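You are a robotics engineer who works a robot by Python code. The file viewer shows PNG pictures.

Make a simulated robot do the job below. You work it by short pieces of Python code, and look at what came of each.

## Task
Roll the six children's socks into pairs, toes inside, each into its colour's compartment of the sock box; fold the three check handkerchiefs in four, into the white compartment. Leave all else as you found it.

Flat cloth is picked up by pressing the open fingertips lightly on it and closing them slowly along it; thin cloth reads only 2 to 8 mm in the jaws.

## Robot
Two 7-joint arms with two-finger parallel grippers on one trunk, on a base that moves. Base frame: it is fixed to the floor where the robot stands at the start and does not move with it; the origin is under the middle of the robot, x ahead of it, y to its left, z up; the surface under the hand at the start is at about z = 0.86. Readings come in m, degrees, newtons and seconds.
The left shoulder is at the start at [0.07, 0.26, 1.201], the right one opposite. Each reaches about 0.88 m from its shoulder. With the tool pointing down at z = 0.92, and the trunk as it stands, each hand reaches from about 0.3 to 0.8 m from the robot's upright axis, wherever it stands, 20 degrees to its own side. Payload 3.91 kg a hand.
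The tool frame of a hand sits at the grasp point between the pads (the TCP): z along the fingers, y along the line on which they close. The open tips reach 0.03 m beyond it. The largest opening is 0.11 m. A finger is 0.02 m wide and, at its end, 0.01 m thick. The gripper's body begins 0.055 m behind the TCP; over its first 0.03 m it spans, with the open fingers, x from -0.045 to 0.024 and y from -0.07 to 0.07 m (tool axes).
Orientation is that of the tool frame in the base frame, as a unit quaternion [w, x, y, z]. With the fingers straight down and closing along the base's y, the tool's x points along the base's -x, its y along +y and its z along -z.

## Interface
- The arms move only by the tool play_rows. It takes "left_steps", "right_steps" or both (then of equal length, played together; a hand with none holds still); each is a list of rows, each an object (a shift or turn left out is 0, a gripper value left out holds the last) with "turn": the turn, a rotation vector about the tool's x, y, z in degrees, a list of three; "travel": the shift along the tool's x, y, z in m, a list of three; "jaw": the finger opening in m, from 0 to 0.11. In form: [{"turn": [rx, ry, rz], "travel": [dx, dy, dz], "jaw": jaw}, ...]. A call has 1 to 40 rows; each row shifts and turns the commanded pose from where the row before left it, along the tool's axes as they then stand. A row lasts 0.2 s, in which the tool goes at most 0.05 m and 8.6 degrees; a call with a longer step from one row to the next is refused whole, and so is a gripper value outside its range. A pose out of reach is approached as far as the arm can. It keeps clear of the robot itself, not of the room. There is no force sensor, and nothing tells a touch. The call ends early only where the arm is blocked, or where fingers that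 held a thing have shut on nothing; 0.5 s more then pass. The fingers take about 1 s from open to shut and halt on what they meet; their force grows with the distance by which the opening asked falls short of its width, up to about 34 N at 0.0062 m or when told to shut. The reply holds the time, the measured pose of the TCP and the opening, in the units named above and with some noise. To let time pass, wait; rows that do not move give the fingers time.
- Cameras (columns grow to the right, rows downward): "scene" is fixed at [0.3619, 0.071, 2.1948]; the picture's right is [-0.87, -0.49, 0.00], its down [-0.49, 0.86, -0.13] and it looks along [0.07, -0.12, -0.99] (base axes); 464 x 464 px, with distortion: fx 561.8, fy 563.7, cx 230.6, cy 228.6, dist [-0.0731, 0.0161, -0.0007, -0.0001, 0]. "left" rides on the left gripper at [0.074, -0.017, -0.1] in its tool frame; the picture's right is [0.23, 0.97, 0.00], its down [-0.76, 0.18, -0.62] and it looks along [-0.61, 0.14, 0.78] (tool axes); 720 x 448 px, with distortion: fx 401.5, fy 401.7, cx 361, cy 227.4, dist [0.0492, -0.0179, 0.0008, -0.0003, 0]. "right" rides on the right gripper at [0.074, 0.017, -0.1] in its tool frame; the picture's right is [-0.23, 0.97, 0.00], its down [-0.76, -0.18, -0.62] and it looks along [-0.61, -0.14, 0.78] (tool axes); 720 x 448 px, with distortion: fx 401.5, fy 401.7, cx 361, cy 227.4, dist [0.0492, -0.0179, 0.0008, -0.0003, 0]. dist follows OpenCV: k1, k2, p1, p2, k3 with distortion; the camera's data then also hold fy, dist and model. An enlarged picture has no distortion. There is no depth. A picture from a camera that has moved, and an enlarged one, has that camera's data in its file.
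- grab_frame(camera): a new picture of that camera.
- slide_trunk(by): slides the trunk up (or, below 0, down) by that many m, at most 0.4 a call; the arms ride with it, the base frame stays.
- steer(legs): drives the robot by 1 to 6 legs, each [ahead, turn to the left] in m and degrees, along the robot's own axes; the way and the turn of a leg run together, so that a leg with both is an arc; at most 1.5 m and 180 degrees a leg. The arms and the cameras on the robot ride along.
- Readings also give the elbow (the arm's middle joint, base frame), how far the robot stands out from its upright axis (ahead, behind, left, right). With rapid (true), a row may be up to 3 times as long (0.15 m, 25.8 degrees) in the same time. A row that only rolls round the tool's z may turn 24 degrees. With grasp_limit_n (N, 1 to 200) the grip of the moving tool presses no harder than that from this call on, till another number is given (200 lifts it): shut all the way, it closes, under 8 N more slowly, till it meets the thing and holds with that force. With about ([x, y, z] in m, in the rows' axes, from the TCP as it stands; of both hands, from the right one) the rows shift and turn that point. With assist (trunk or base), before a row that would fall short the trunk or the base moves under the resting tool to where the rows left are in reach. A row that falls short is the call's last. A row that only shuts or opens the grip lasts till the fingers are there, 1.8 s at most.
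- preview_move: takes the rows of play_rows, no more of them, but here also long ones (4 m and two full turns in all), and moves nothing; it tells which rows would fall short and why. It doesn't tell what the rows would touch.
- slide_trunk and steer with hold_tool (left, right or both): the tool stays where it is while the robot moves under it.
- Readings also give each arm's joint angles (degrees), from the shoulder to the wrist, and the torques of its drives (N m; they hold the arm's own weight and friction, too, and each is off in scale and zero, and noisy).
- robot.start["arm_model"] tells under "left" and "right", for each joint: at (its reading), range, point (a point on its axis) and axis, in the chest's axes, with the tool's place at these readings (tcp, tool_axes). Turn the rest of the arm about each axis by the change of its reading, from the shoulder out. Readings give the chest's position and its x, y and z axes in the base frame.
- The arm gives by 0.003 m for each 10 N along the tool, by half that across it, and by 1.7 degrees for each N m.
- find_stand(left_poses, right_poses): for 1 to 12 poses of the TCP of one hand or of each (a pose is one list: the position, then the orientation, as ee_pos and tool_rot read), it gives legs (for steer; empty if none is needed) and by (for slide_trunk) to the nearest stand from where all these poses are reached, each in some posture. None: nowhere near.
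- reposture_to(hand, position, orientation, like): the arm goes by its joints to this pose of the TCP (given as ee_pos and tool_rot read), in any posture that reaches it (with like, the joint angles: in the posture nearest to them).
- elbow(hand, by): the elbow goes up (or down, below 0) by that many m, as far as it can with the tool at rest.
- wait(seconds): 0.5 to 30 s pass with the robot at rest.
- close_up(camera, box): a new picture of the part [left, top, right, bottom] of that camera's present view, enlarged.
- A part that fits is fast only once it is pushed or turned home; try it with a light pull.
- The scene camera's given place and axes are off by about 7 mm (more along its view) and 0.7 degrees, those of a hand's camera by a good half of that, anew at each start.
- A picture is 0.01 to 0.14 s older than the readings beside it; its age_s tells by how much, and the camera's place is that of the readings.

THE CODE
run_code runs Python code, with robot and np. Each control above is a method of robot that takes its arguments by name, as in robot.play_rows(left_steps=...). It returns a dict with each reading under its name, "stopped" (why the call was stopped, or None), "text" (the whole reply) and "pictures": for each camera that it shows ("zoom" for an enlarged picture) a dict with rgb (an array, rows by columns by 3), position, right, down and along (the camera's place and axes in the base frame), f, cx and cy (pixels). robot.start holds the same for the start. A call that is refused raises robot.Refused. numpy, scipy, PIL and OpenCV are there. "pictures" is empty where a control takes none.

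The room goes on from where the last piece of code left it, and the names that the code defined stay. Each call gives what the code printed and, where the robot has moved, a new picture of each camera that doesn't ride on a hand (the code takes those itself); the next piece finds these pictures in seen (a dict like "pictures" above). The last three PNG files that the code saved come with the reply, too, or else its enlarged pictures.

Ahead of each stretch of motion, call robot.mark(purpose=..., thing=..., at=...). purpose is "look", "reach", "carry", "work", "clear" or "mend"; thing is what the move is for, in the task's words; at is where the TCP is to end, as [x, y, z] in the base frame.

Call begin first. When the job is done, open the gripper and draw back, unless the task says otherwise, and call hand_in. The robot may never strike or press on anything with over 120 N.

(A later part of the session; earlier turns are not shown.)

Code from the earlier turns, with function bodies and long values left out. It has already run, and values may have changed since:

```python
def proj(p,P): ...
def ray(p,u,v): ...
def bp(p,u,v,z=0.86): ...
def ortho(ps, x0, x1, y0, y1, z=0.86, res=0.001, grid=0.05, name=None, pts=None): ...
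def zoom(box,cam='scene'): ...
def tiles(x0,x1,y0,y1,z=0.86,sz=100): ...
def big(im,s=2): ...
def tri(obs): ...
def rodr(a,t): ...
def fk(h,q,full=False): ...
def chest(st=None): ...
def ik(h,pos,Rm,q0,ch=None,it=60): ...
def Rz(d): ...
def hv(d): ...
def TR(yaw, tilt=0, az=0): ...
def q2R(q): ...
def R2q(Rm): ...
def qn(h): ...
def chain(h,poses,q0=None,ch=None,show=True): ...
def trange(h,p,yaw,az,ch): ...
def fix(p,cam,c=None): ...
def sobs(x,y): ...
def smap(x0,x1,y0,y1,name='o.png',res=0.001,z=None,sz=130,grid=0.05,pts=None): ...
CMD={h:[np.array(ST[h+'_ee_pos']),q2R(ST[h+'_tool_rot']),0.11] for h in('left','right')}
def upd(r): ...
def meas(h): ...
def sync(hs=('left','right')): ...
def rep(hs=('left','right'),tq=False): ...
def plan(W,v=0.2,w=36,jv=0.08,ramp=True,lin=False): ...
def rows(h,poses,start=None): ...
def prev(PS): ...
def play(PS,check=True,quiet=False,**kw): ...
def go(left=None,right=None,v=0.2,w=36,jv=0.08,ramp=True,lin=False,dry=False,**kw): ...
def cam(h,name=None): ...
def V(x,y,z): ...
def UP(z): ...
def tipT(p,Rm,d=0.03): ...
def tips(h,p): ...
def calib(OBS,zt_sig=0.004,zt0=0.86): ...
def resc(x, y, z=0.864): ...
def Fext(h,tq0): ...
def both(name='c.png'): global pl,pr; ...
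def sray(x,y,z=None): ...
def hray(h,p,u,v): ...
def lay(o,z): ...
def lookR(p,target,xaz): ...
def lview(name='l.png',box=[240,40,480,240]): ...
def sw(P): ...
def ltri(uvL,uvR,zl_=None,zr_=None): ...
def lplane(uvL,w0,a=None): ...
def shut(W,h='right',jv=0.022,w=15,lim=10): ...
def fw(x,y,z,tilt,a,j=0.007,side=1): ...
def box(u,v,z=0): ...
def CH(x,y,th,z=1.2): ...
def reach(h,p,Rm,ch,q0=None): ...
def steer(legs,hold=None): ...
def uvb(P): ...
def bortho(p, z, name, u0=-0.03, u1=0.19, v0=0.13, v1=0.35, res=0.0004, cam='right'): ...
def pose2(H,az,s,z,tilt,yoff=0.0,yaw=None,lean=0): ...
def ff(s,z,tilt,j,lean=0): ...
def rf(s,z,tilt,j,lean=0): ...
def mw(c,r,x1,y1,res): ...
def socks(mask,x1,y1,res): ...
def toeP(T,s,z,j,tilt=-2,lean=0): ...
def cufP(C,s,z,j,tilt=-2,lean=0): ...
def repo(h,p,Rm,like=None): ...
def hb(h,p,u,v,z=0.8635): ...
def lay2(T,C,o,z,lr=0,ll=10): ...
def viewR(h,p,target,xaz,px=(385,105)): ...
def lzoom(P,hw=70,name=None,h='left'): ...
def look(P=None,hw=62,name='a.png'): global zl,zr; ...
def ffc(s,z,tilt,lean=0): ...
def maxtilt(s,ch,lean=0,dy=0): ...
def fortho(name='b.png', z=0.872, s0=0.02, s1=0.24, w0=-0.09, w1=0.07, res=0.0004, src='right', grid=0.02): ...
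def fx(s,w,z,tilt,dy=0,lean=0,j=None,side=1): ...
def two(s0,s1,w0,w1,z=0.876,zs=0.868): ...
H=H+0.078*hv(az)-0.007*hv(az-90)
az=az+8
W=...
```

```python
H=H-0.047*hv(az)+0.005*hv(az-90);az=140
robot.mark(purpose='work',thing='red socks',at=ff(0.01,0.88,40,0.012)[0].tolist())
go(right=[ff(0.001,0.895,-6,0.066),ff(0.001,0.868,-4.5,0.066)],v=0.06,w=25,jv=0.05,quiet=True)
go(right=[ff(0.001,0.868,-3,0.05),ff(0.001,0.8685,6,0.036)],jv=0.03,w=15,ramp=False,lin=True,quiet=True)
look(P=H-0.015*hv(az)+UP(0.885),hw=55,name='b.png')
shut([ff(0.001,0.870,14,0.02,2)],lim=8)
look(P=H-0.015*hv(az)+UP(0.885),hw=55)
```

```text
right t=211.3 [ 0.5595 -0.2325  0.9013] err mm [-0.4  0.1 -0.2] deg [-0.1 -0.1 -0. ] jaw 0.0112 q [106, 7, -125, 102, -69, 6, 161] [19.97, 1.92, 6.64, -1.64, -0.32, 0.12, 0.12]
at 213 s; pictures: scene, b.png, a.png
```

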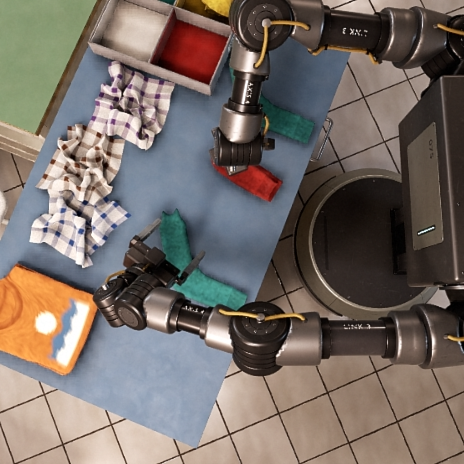

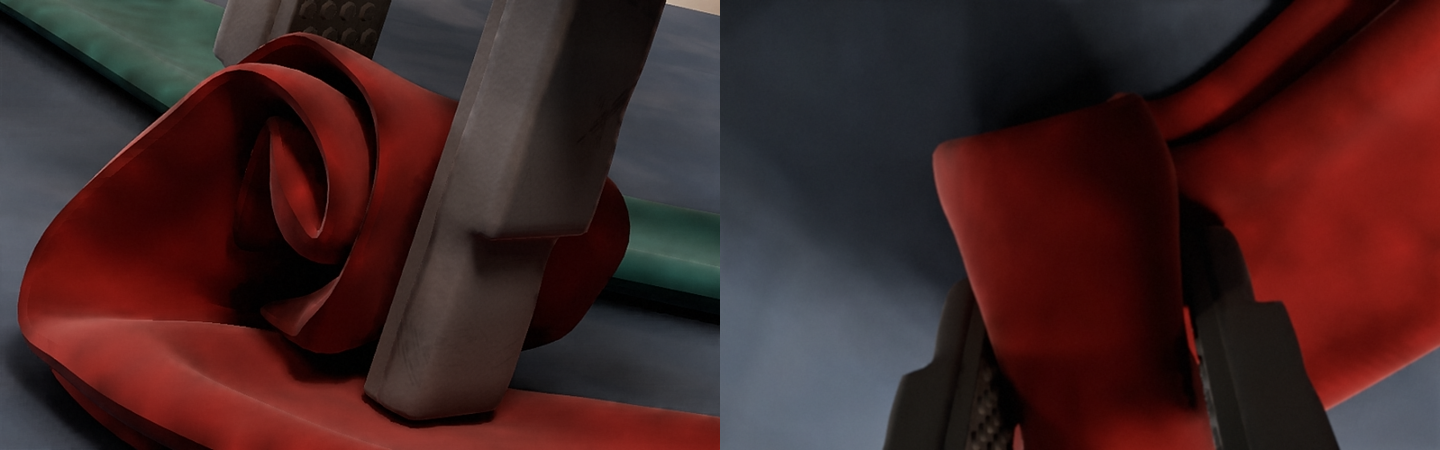

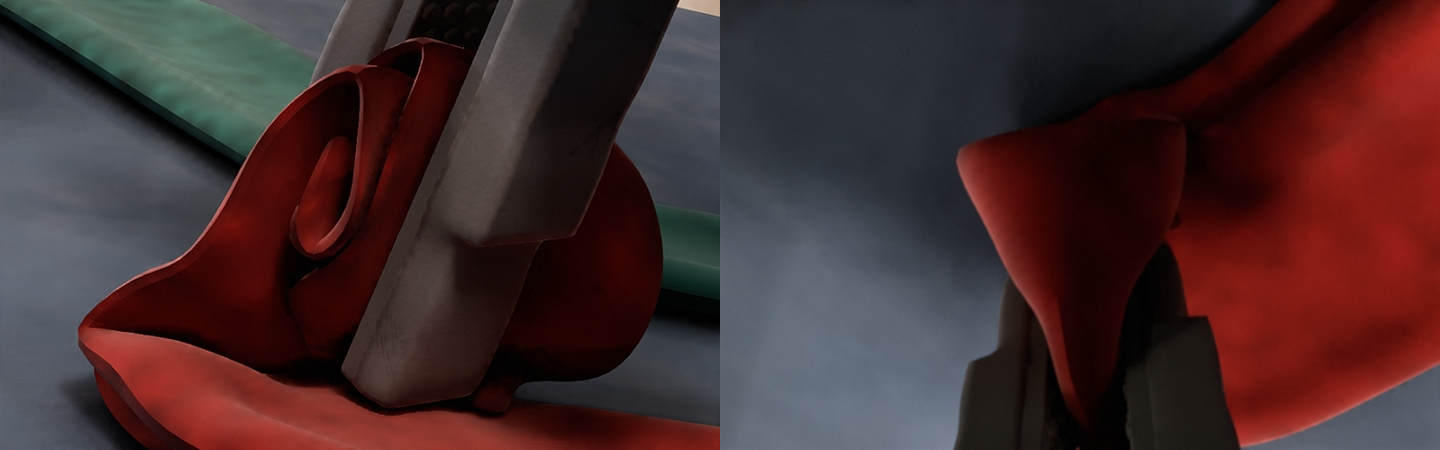

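```python
j=0.011
W=[fx(0.003,0,0.877,26,12,3),fx(0.010,-0.003,0.879,42,31,3)]
go(right=W,v=0.06,w=30,quiet=True)
look(hw=55,name='b.png')
H=H+0.010*hv(az)-0.003*hv(az-90);az=az+31;CMD['right'][2]=0.011
W=[rf(-0.001,0.890,33,0.022,2),rf(0.008,0.889,14,0.036,1),rf(0.018,0.884,-3,0.046),rf(0.021,0.877,-6,0.046)]
go(right=W,v=0.05,w=30,jv=0.035,grasp_limit_n=200)
look(P=H+0.012*hv(az)+UP(0.88),hw=55)
```

```text
right t=217.2 [ 0.5078 -0.2221  0.9094] err mm [-0.5 -0.1  0.2] deg [ 0.1 -0.1  0.1] jaw 0.0459 q [105, 16, -120, 109, -57, 10, 130] [19.37, 1.24, 6.82, -1.08, 0.29, 0.33, 0.18]
at 217 s; pictures: scene, b.png, a.png
```

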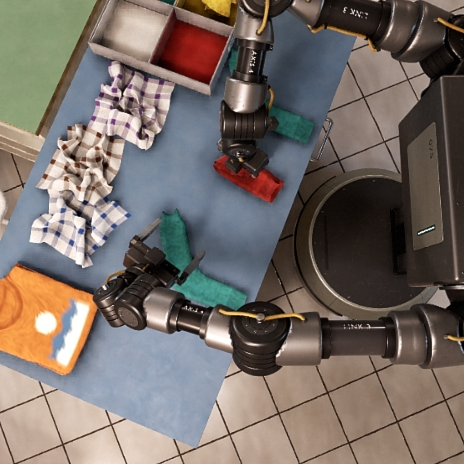

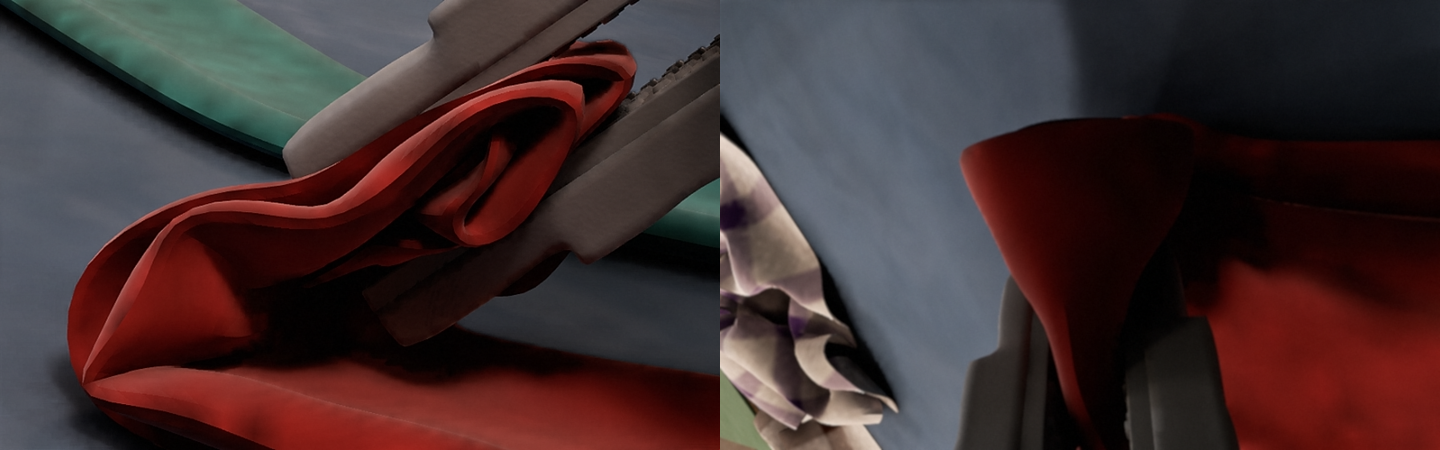

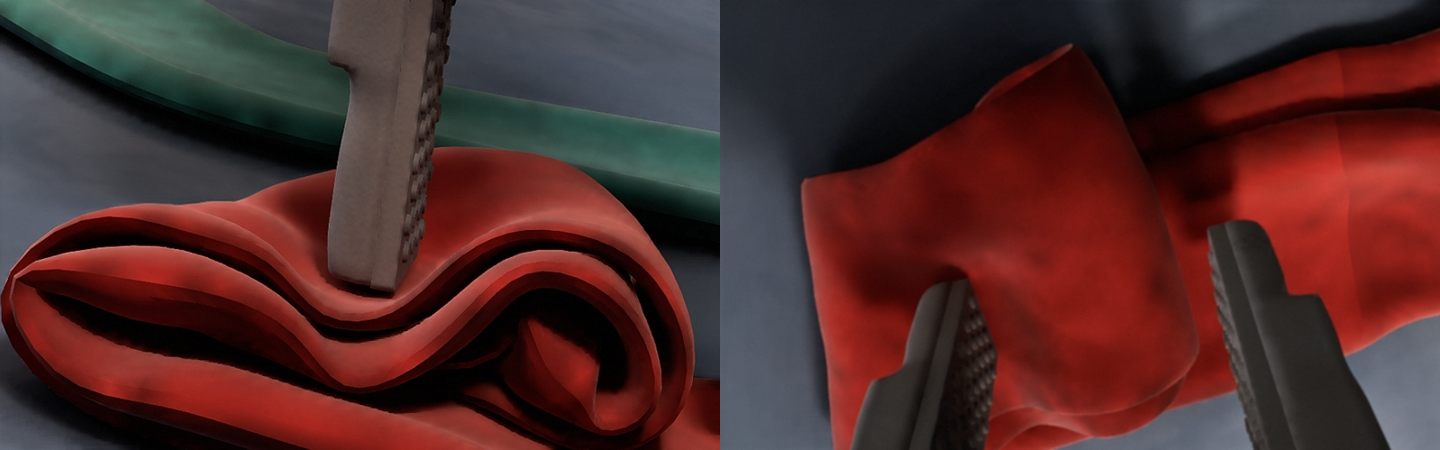

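```python
robot.mark(purpose='mend',thing='red socks',at=rf(0.02,0.872,0,0.05)[0].tolist())
go(right=[rf(0.020,0.898,-4,0.05),rf(0.018,0.912,0,0.05)],v=0.06,w=28,jv=0.06,quiet=True)
look(P=H+0.015*hv(az)+UP(0.875),hw=66);two(-0.06,0.16,-0.09,0.07,z=0.876)
```

```text
[ 0.54853626 -0.22832543  0.        ] 171
at 219 s; pictures: scene, a.png, b.png
```

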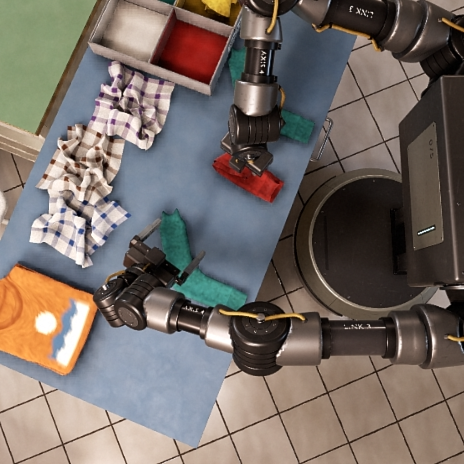

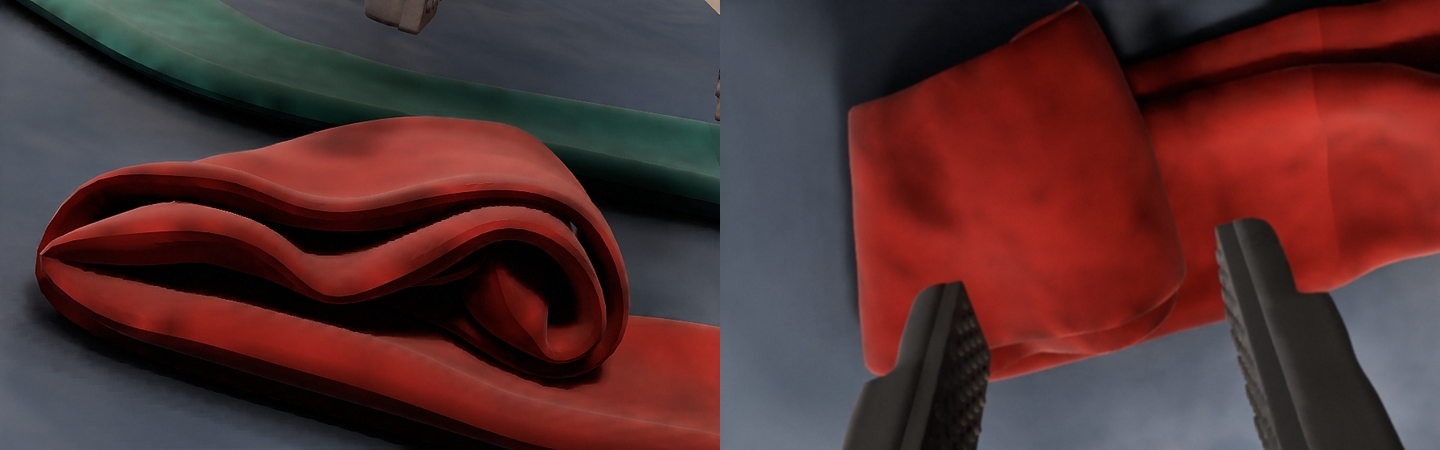

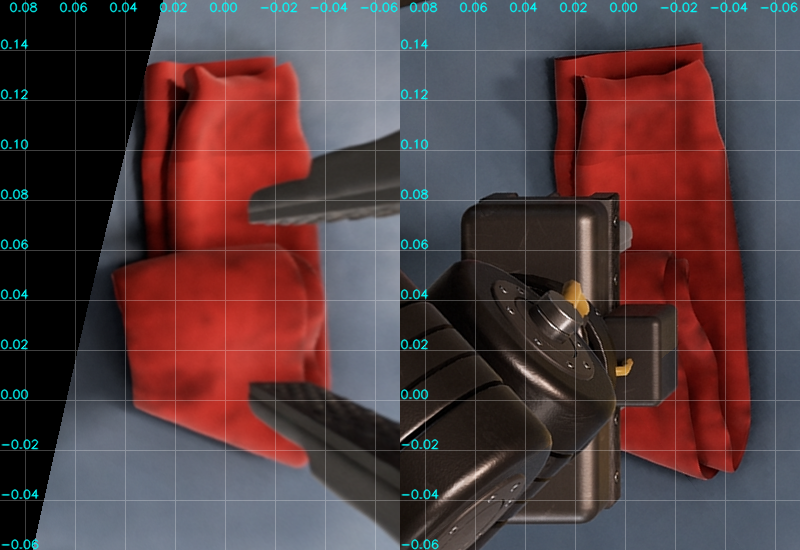

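```python
H=H-0.005*hv(az-90);az=173
go(right=[rf(0.027,0.895,-1,0.04),rf(0.027,0.8700,-1,0.04)],v=0.06,w=25,jv=0.05)
look(P=H+0.03*hv(az)+UP(0.878),hw=55,name='b.png')
shut([rf(0.027,0.8700,-2,0.028),rf(0.027,0.8705,-5,0.014)],lim=8)
look(P=H+0.03*hv(az)+UP(0.878),hw=55)
```

```text
right t=219.9 [ 0.5    -0.2274  0.9021] err mm [-1.6  0.2  1.8] deg [ 0.  -0.3 -0.1] jaw 0.04 q [106, 14, -122, 113, -58, 4, 133] [17.82, 0.31, 5.14, -1.68, 0.14, 0.14, 0.2]
  right t=223.5 [ 0.5159 -0.2293  0.9029] err mm [-0.7  0.1  1.9] deg [ 0.2 -0.1  0. ] jaw 0.009 q [105, 17, -122, 109, -57, 9, 127] [17.34, 0.49, 6.26, -1.49, 0.36, 0.51, 0.14]
at 224 s; pictures: scene, b.png, a.png
```

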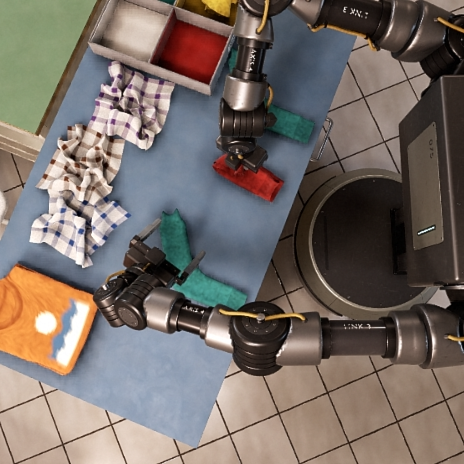

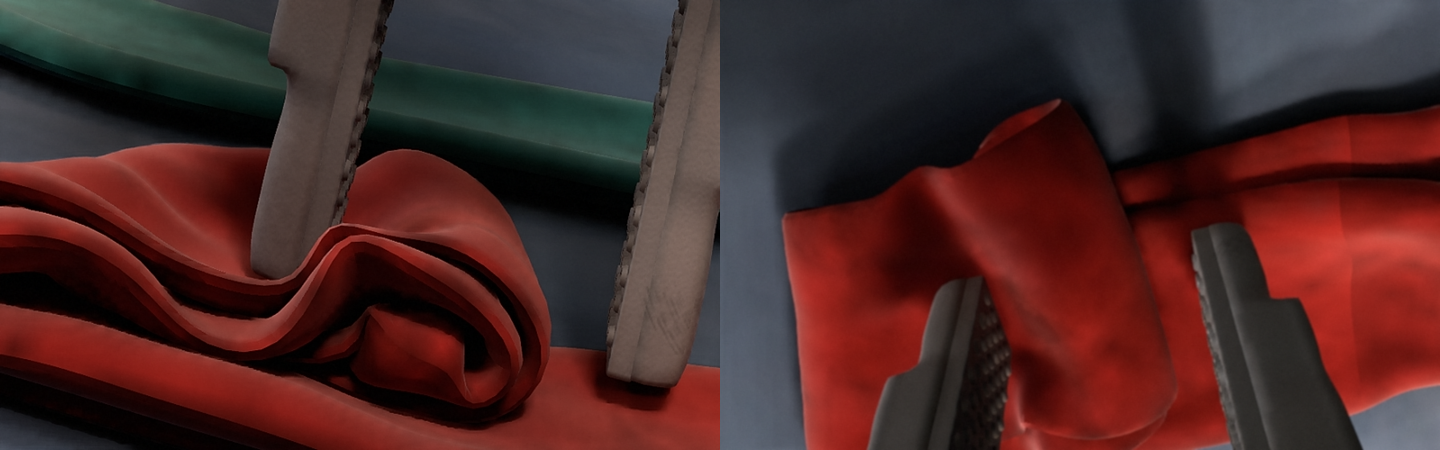

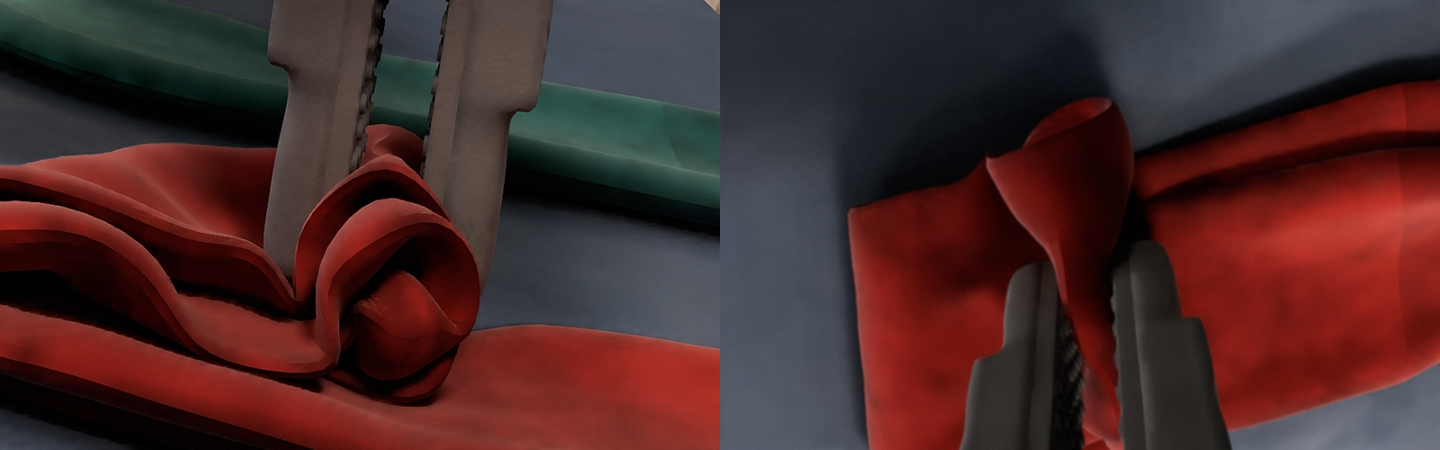

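```python
j=0.009
def fq(x,y,z,tilt,a,lean=0,jj=None): return pose2(V(x,y,0),a,0,z,tilt,(j if jj is None else jj)/2,None,lean)
W=[fq(0.522,-0.230,0.897,-6,171),fq(0.552,-0.246,0.917,-10,157),fq(0.580,-0.274,0.903,-12,142)]
go(right=W,v=0.07,w=30)
look(P=V(0.565,-0.255,0.88),hw=66)
```

```text
right t=226.1 [ 0.5877 -0.2803  0.9318] err mm [-0.7  0.3  0.4] deg [ 0.1 -0.1  0.1] jaw 0.0084 q [107, 33, -120, 105, -57, 16, 140] [20.23, -0.72, 8.37, -1.76, 0.41, 0.34, 0.03]
at 226 s; pictures: scene, a.png
```

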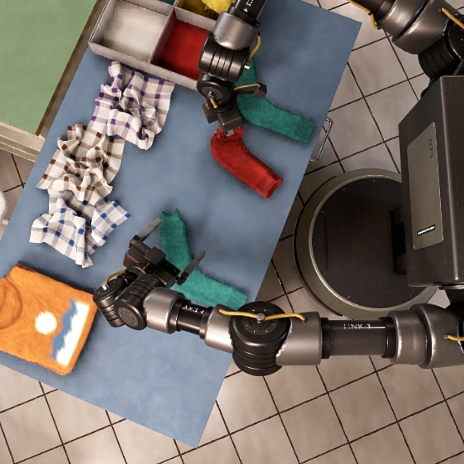

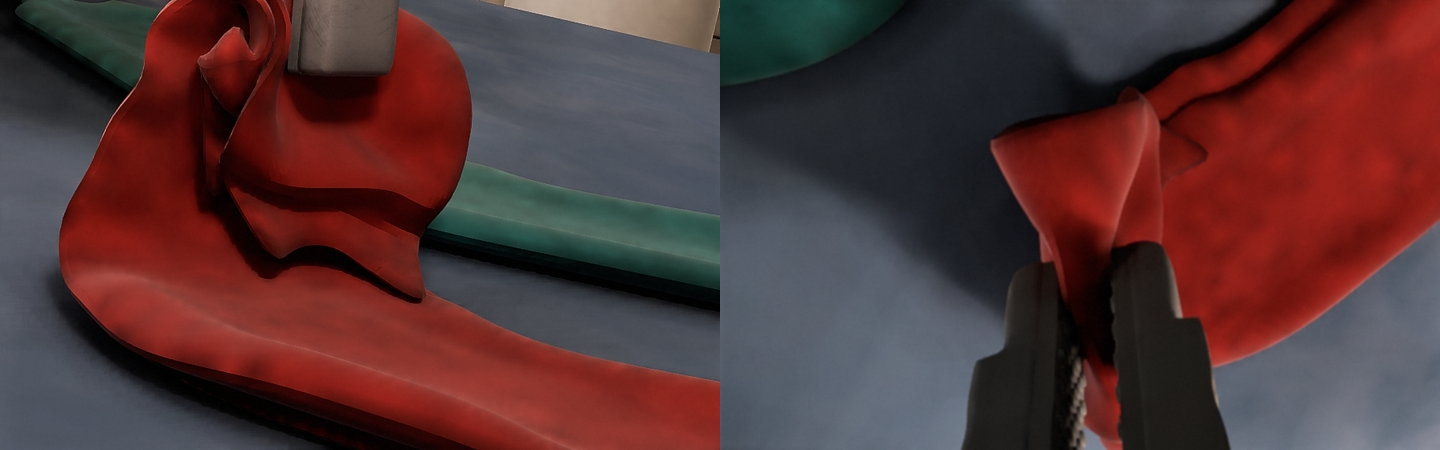

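```python
W=[fq(0.594,-0.288,0.891,-10,138),fq(0.606,-0.300,0.878,-8,136)]
go(right=W,v=0.05,w=30)
look(P=V(0.595,-0.285,0.878),hw=55)
```

```text
right t=227.6 [ 0.6119 -0.3055  0.907 ] err mm [-0.3  0.5 -0.1] deg [ 0.1 -0.1  0.1] jaw 0.0087 q [105, 34, -122, 104, -58, 11, 142] [19.35, -0.54, 6.44, -2.78, 0.37, -0.01, 0.16]
at 228 s; pictures: scene, a.png
```

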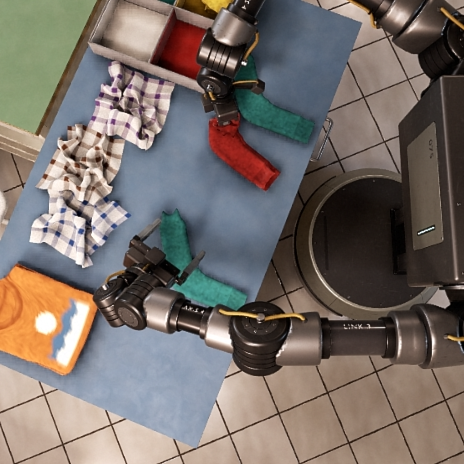

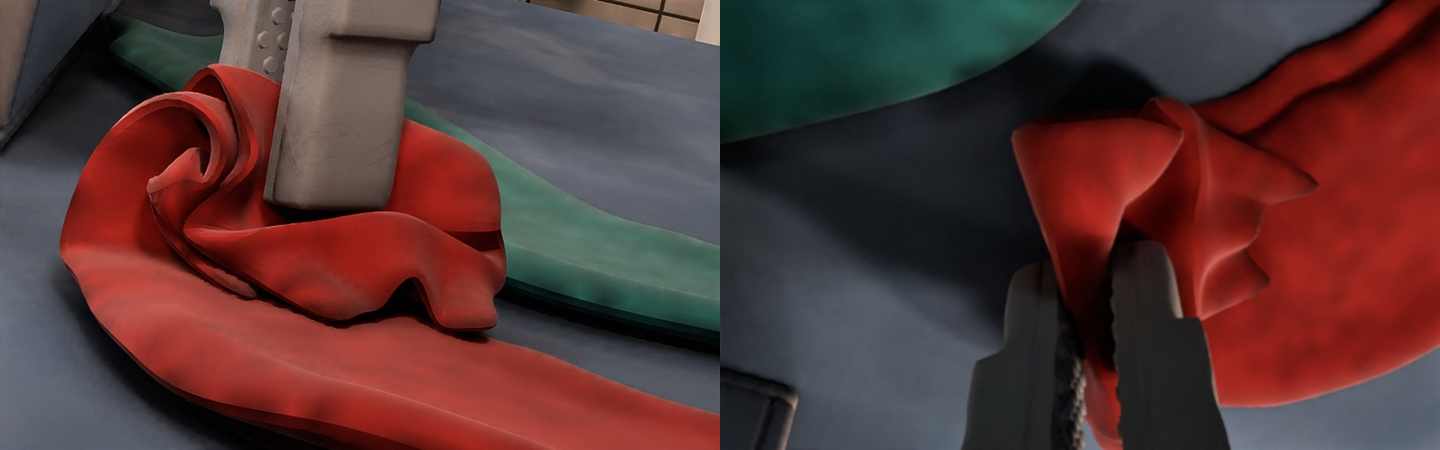

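```python
H=V(0.606,-0.300,0);az=136
robot.mark(purpose='work',thing='red socks',at=rf(0.016,0.874,0,0.05)[0].tolist())
go(right=[ffc(0.004,0.8735,10,1)],v=0.05,w=30,quiet=True)
CMD['right'][2]=0.009
go(right=[rf(-0.004,0.877,3,0.03),rf(-0.002,0.881,3,0.05)],v=0.05,w=30,jv=0.06,grasp_limit_n=200,quiet=True)
look(P=H+UP(0.88),hw=55,name='b.png')
go(right=[rf(0.006,0.886,4,0.05),rf(0.018,0.885,2,0.05),rf(0.022,0.8765,-4,0.05)],v=0.035,w=30)
look(P=H+0.015*hv(az)+UP(0.88),hw=55)
```

```text
right t=232.3 [ 0.5733 -0.2681  0.9086] err mm [-0.4  0.7  0.4] deg [-0.2 -0.1 -0. ] jaw 0.0504 q [105, 26, -121, 107, -60, 8, 153] [19.56, 0.16, 6.35, -1.42, 0.33, 0.3, 0.2]
at 232 s; pictures: scene, b.png, a.png
```

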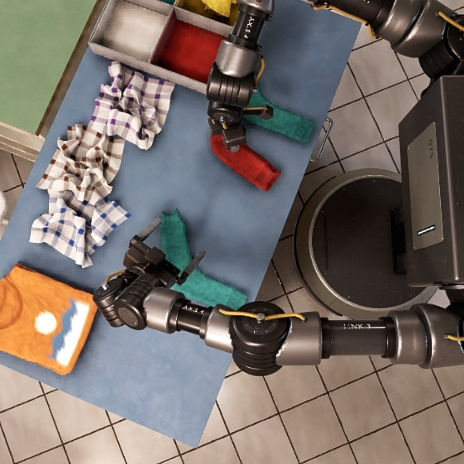

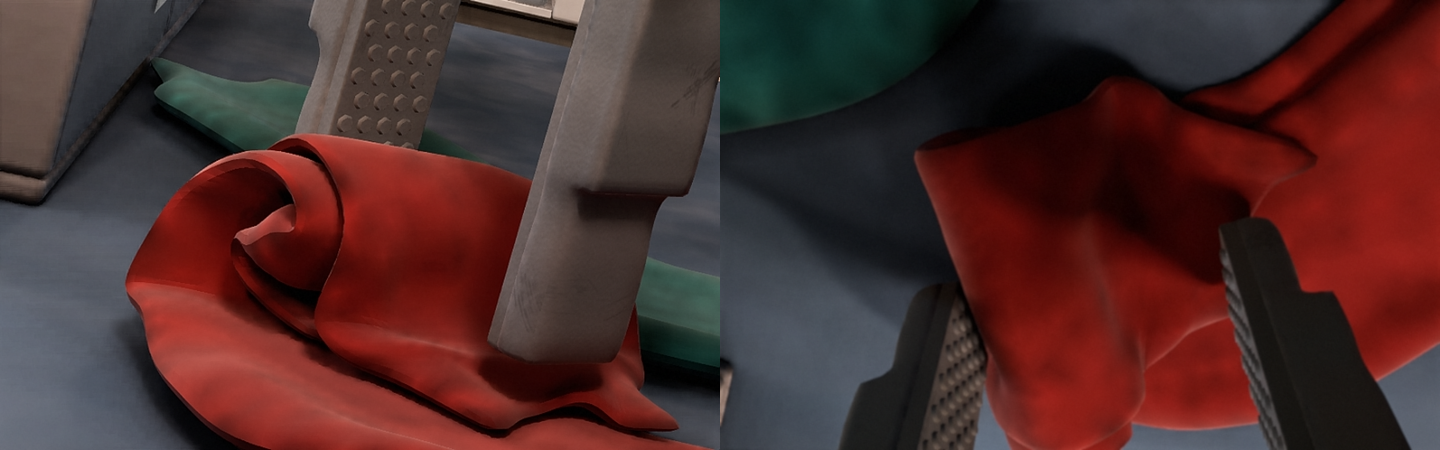

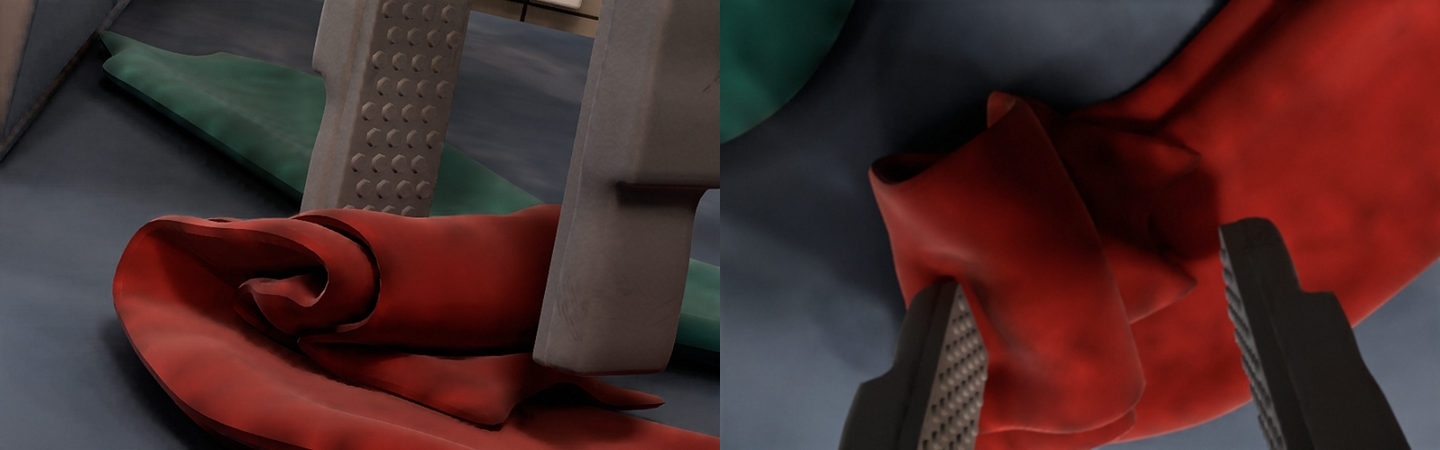

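```python
go(right=[rf(0.022,0.8705,-4,0.05)],v=0.03)
go(right=[rf(0.022,0.888,-4,0.05)],v=0.03,quiet=True)
look(P=H+0.02*hv(az)+UP(0.88),hw=55)
```

```text
right t=232.8 [ 0.573  -0.2683  0.9033] err mm [-0.7  0.5  1.1] deg [-0.2 -0.2 -0.1] jaw 0.0504 q [104, 26, -121, 107, -60, 7, 153] [19.21, 0.3, 5.7, -1.53, 0.21, 0.32, 0.22]
at 234 s; pictures: scene, a.png
```

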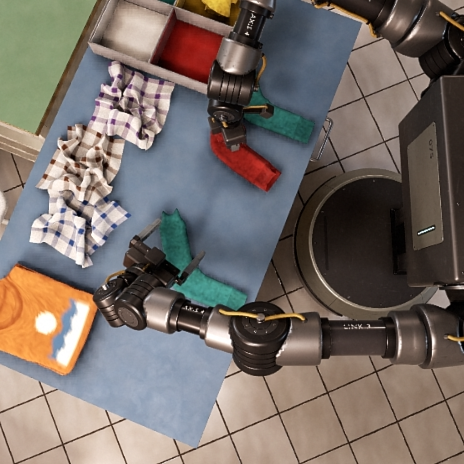

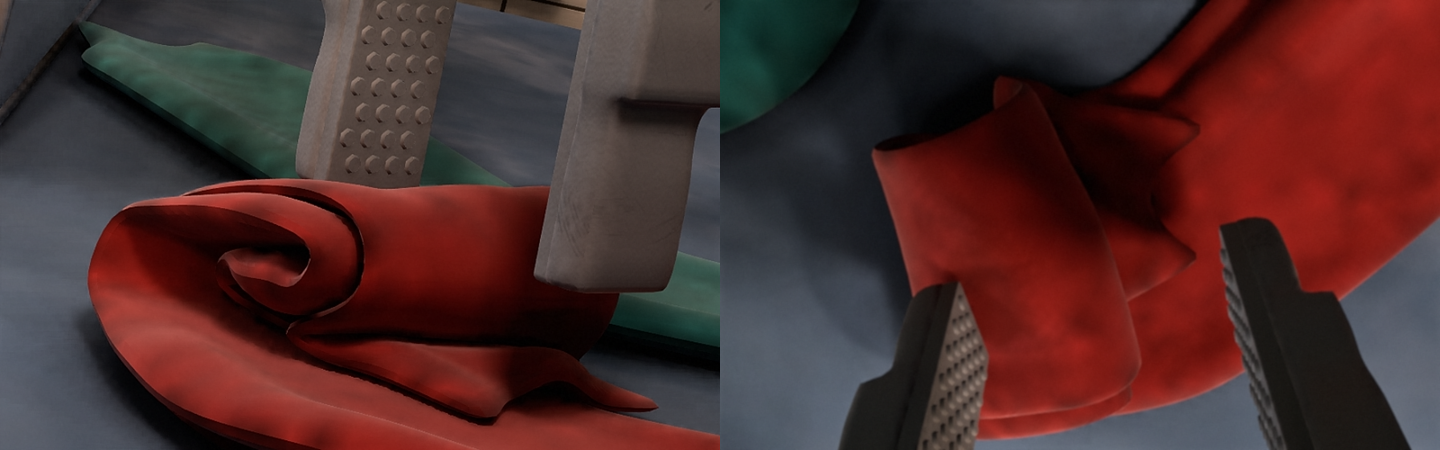

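```python
W=[rf(0.022,0.887,-16,0.03),rf(0.022,0.887,-16,0.008)]
go(right=W,v=0.05,w=30,jv=0.06,quiet=True)
CMD['right'][2]=0.008
go(right=[ff(0.030,0.883,0,0.008),ff(0.030,0.8755,18,0.008,3)],v=0.04,w=30)
look(P=H+0.02*hv(az)+UP(0.88),hw=55,name='b.png')
go(right=[ff(0.030,0.876,26,0.024,5),ff(0.030,0.8755,20,0.038,4)],v=0.05,w=30,jv=0.04)
look(P=H+0.02*hv(az)+UP(0.88),hw=55)
```

```text
right t=237.5 [ 0.5812 -0.2736  0.9058] err mm [-0.4  0.6  0.6] deg [ 0.2  0.1 -0. ] jaw 0.0081 q [106, 11, -126, 104, -72, 6, 162] [18.71, 1.4, 6.34, -2.39, -0.64, 0.27, 0.15]
  right t=238.7 [ 0.5909 -0.2831  0.9103] err mm [-0.5 -0.2  0.2] deg [ 0.1 -0.2  0.1] jaw 0.0378 q [108, 10, -129, 103, -72, 7, 162] [19.27, 0.94, 5.7, -2.38, -0.52, 0.11, -0.09]
at 239 s; pictures: scene, b.png, a.png
```

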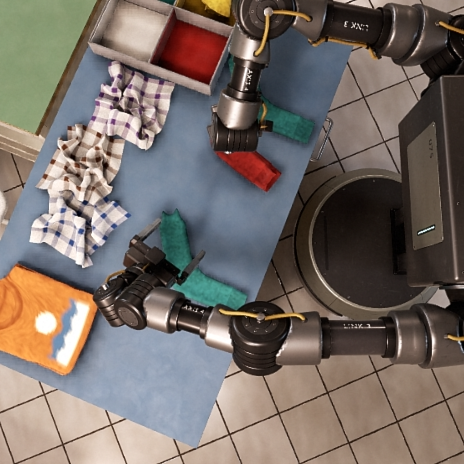

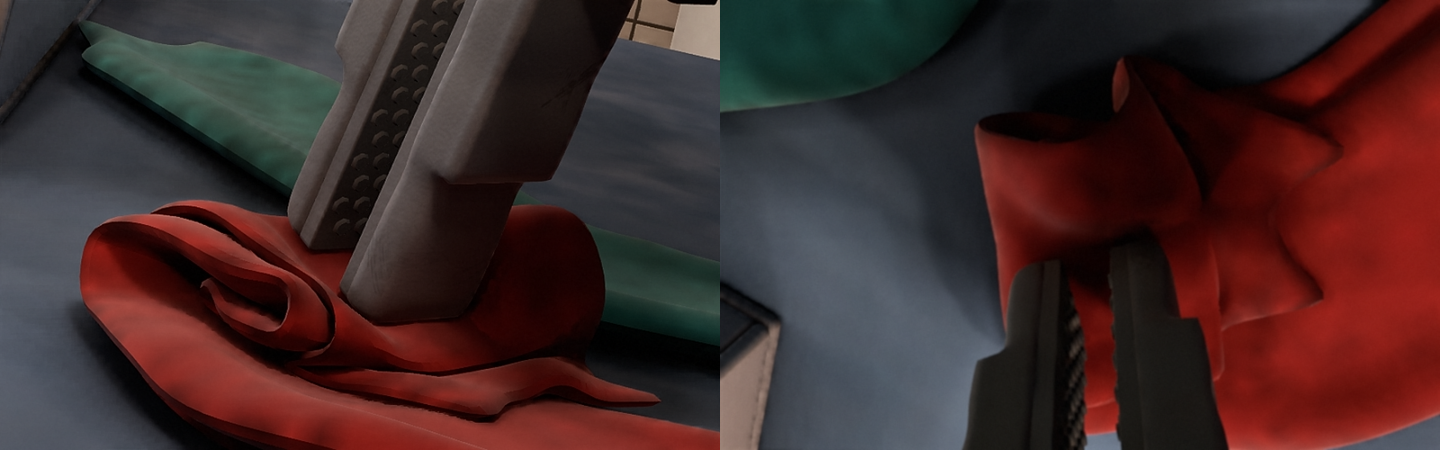

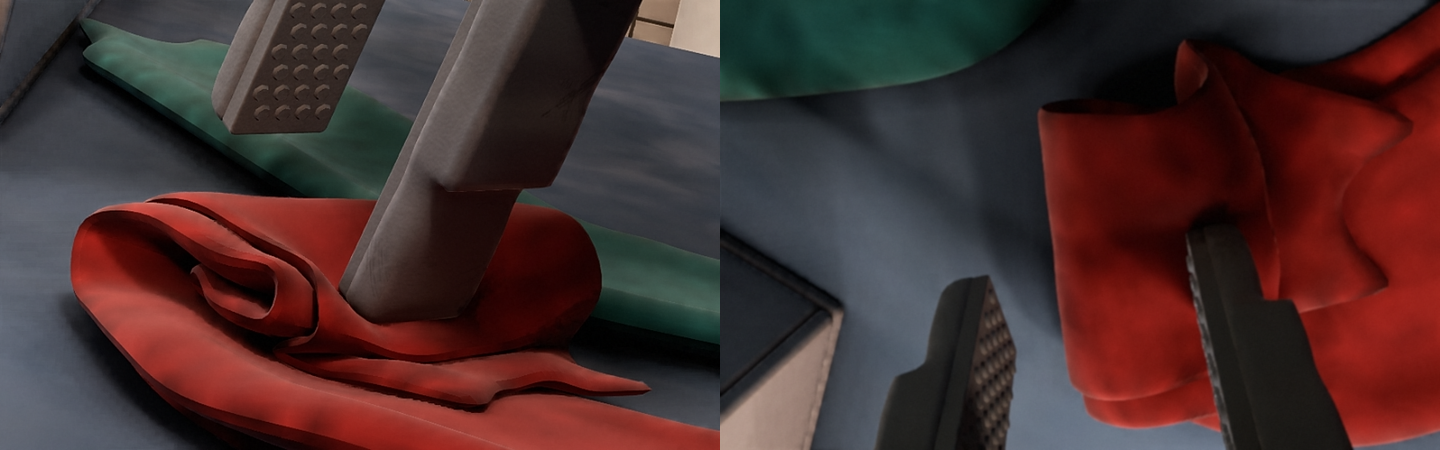

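```python
two(-0.04,0.2,-0.12,0.07,z=0.873)
```

```text
[ 0.606 -0.3    0.   ] 136
at 239 s; pictures: b.png
```

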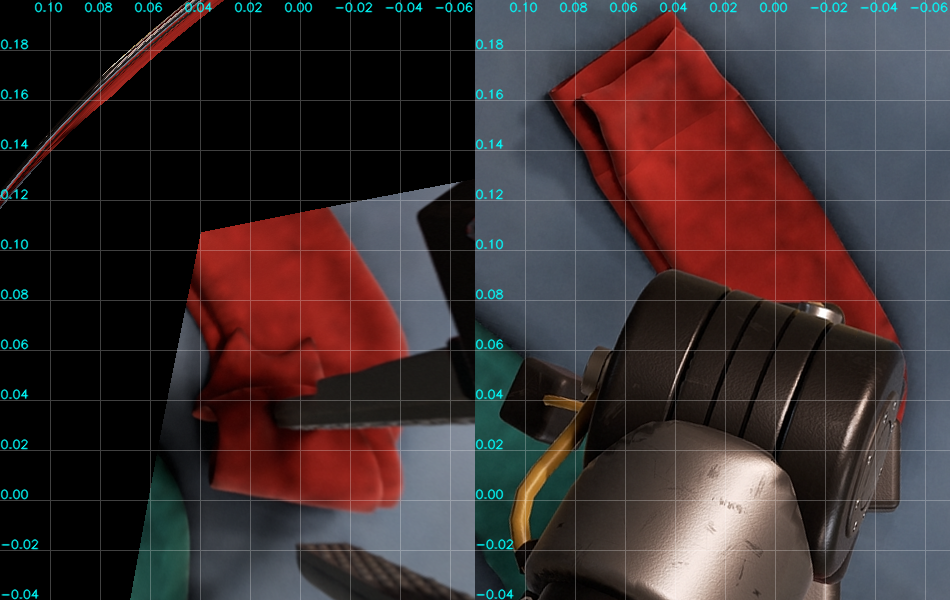

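```python
go(right=[ff(0.031,0.874,4,0.042,1),ff(0.031,0.873,-13,0.042)],v=0.06,w=30,quiet=True)
shut([ff(0.031,0.873,-12,0.03),ff(0.031,0.8735,0,0.014)],lim=8)
look(P=H+0.03*hv(az)+UP(0.88),hw=55,name='b.png')
j=0.01
go(right=[fx(0.038,0.001,0.887,10,8,0),fx(0.060,0.004,0.886,24,29,0)],v=0.06,w=30)
look(hw=55)
```

```text
right t=243.4 [ 0.5881 -0.2829  0.9044] err mm [-0.6  0.4  0.9] deg [ 0.3 -0.1  0.2] jaw 0.0095 q [104, 27, -120, 107, -64, 5, 151] [19.14, 0.85, 6.93, -2.26, -0.1, 0.12, 0.11]
  right t=246.0 [ 0.557 -0.253  0.915] err mm [-1.2  0.5 -0.4] deg [ 0.   0.2 -0.1] jaw 0.0092 q [108, 7, -125, 116, -74, -10, 150] [18.8, 1.8, 5.81, -0.75, -0.49, -0.11, 0.02]
at 246 s; pictures: scene, b.png, a.png
```

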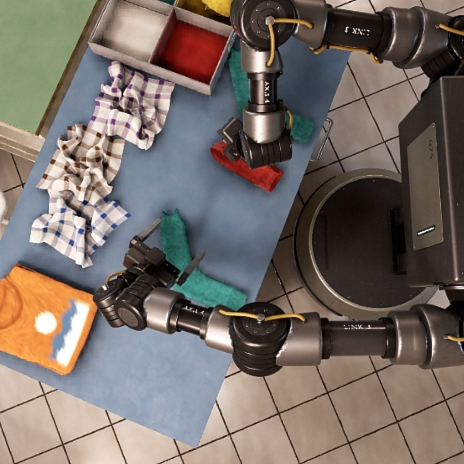

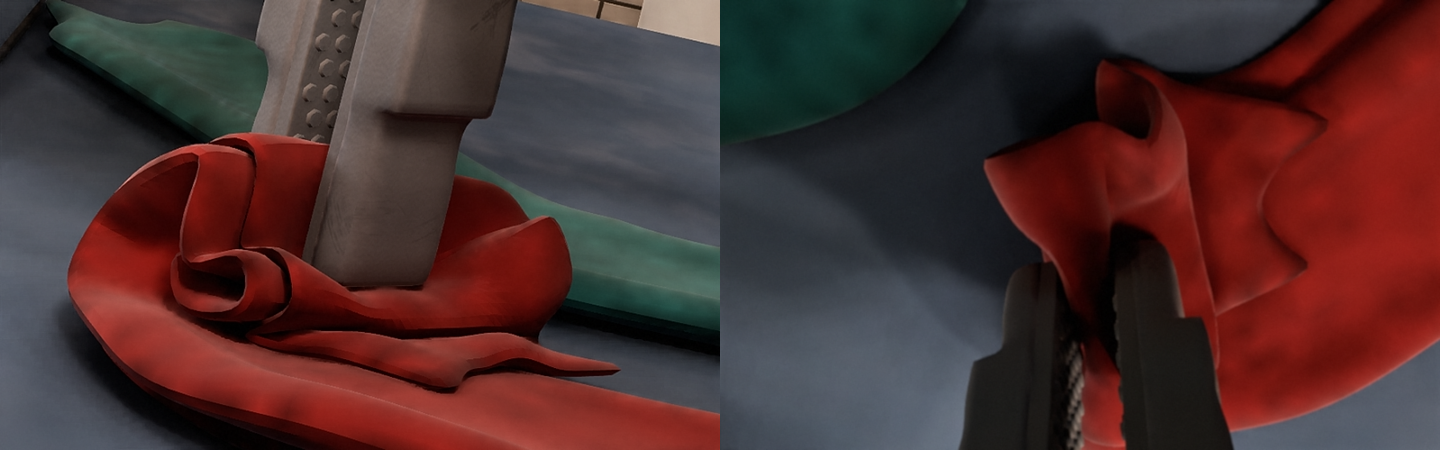

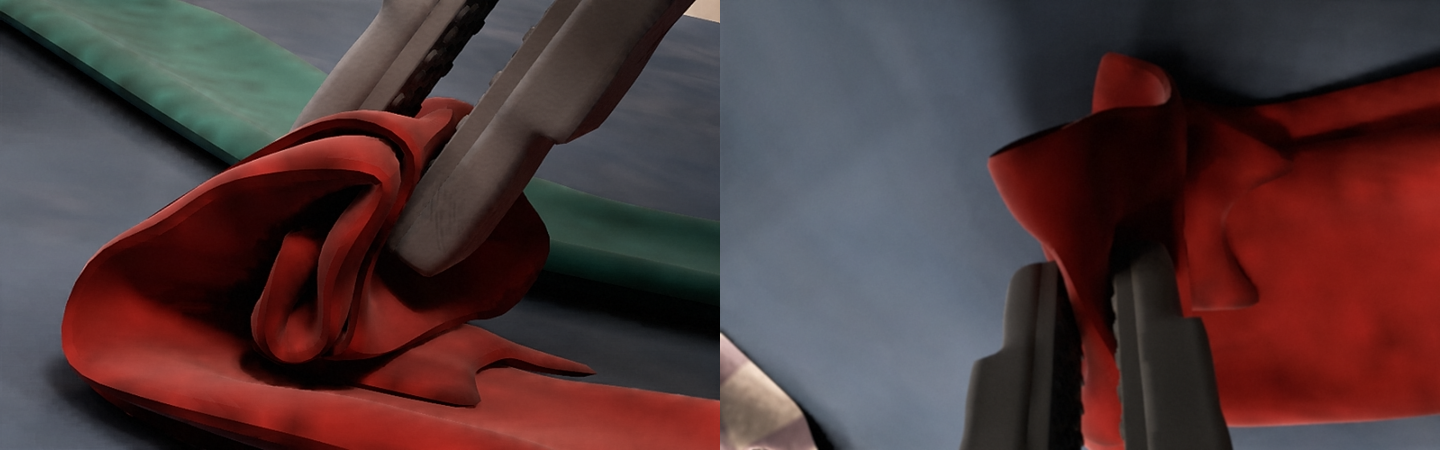

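```python
H=H+0.060*hv(az)+0.004*hv(az-90);az=az+29;CMD['right'][2]=0.009
go(right=[rf(-0.008,0.890,15,0.03),rf(-0.006,0.890,8,0.05),rf(0.004,0.891,5,0.055),rf(0.016,0.888,2,0.055),rf(0.019,0.876,-3,0.055)],v=0.04,w=30,jv=0.06,grasp_limit_n=200)
look(P=H+0.012*hv(az)+UP(0.88),hw=55,name='b.png')
go(right=[rf(0.019,0.896,-3,0.055)],v=0.04,quiet=True)
look(P=H+0.012*hv(az)+UP(0.88),hw=55)
```

```text
right t=248.3 [ 0.5215 -0.2435  0.9089] err mm [-0.8  0.3  1.5] deg [0.1 0.1 0. ] jaw 0.0563 q [104, 20, -118, 112, -61, 6, 134] [17.86, 0.88, 6.22, -1.58, 0.4, 0.34, 0.14]
at 252 s; pictures: scene, b.png, a.png
```

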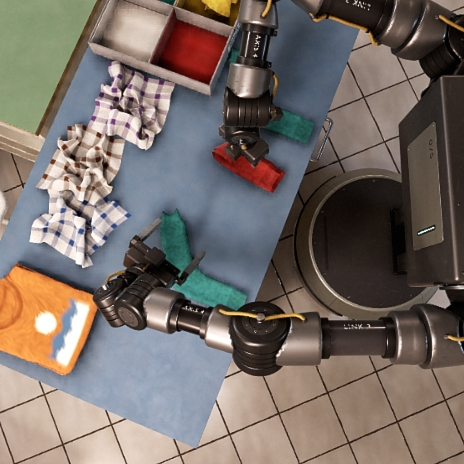

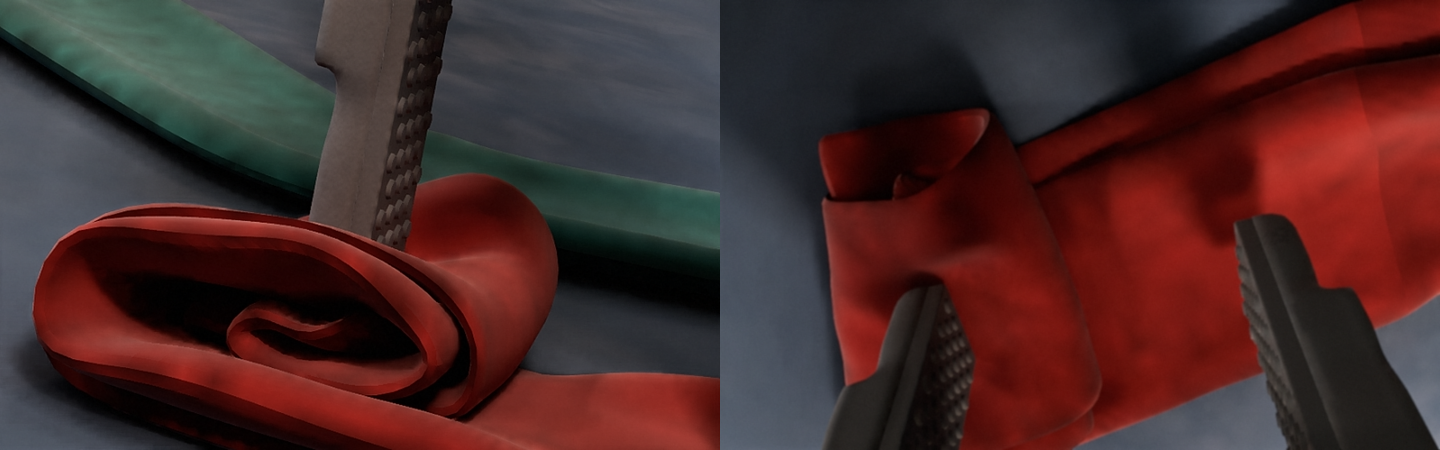

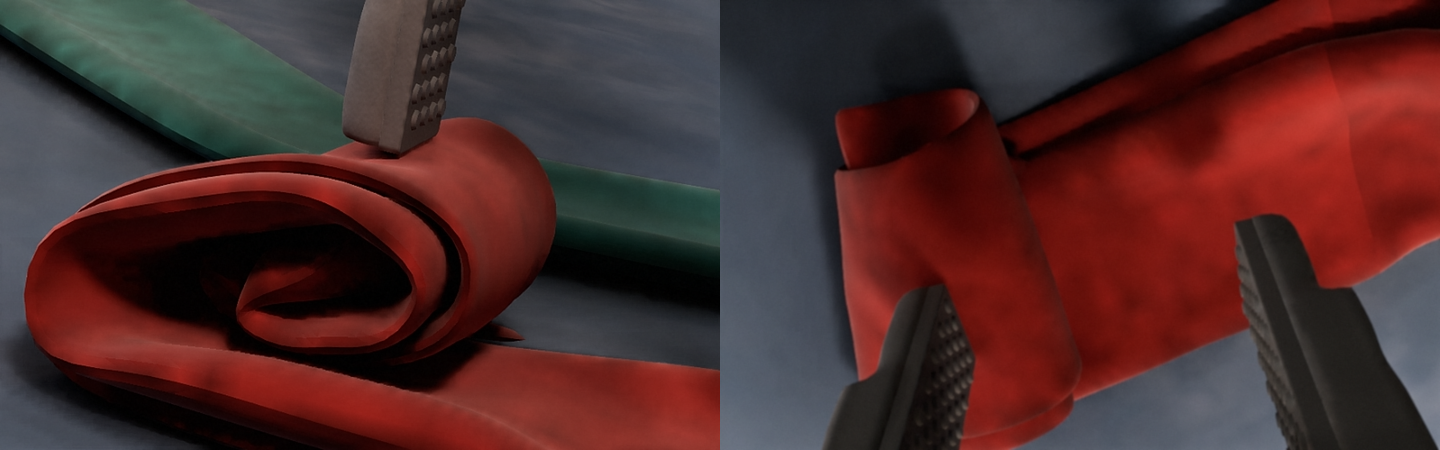

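```python
go(right=[rf(0.018,0.902,-3,0.055)],v=0.025,quiet=True)
look(P=H+0.012*hv(az)+UP(0.88),hw=55);two(-0.05,0.17,-0.08,0.07,z=0.878)
```

```text
[ 0.56561825 -0.25544314  0.        ] 165
at 252 s; pictures: scene, a.png, b.png
```

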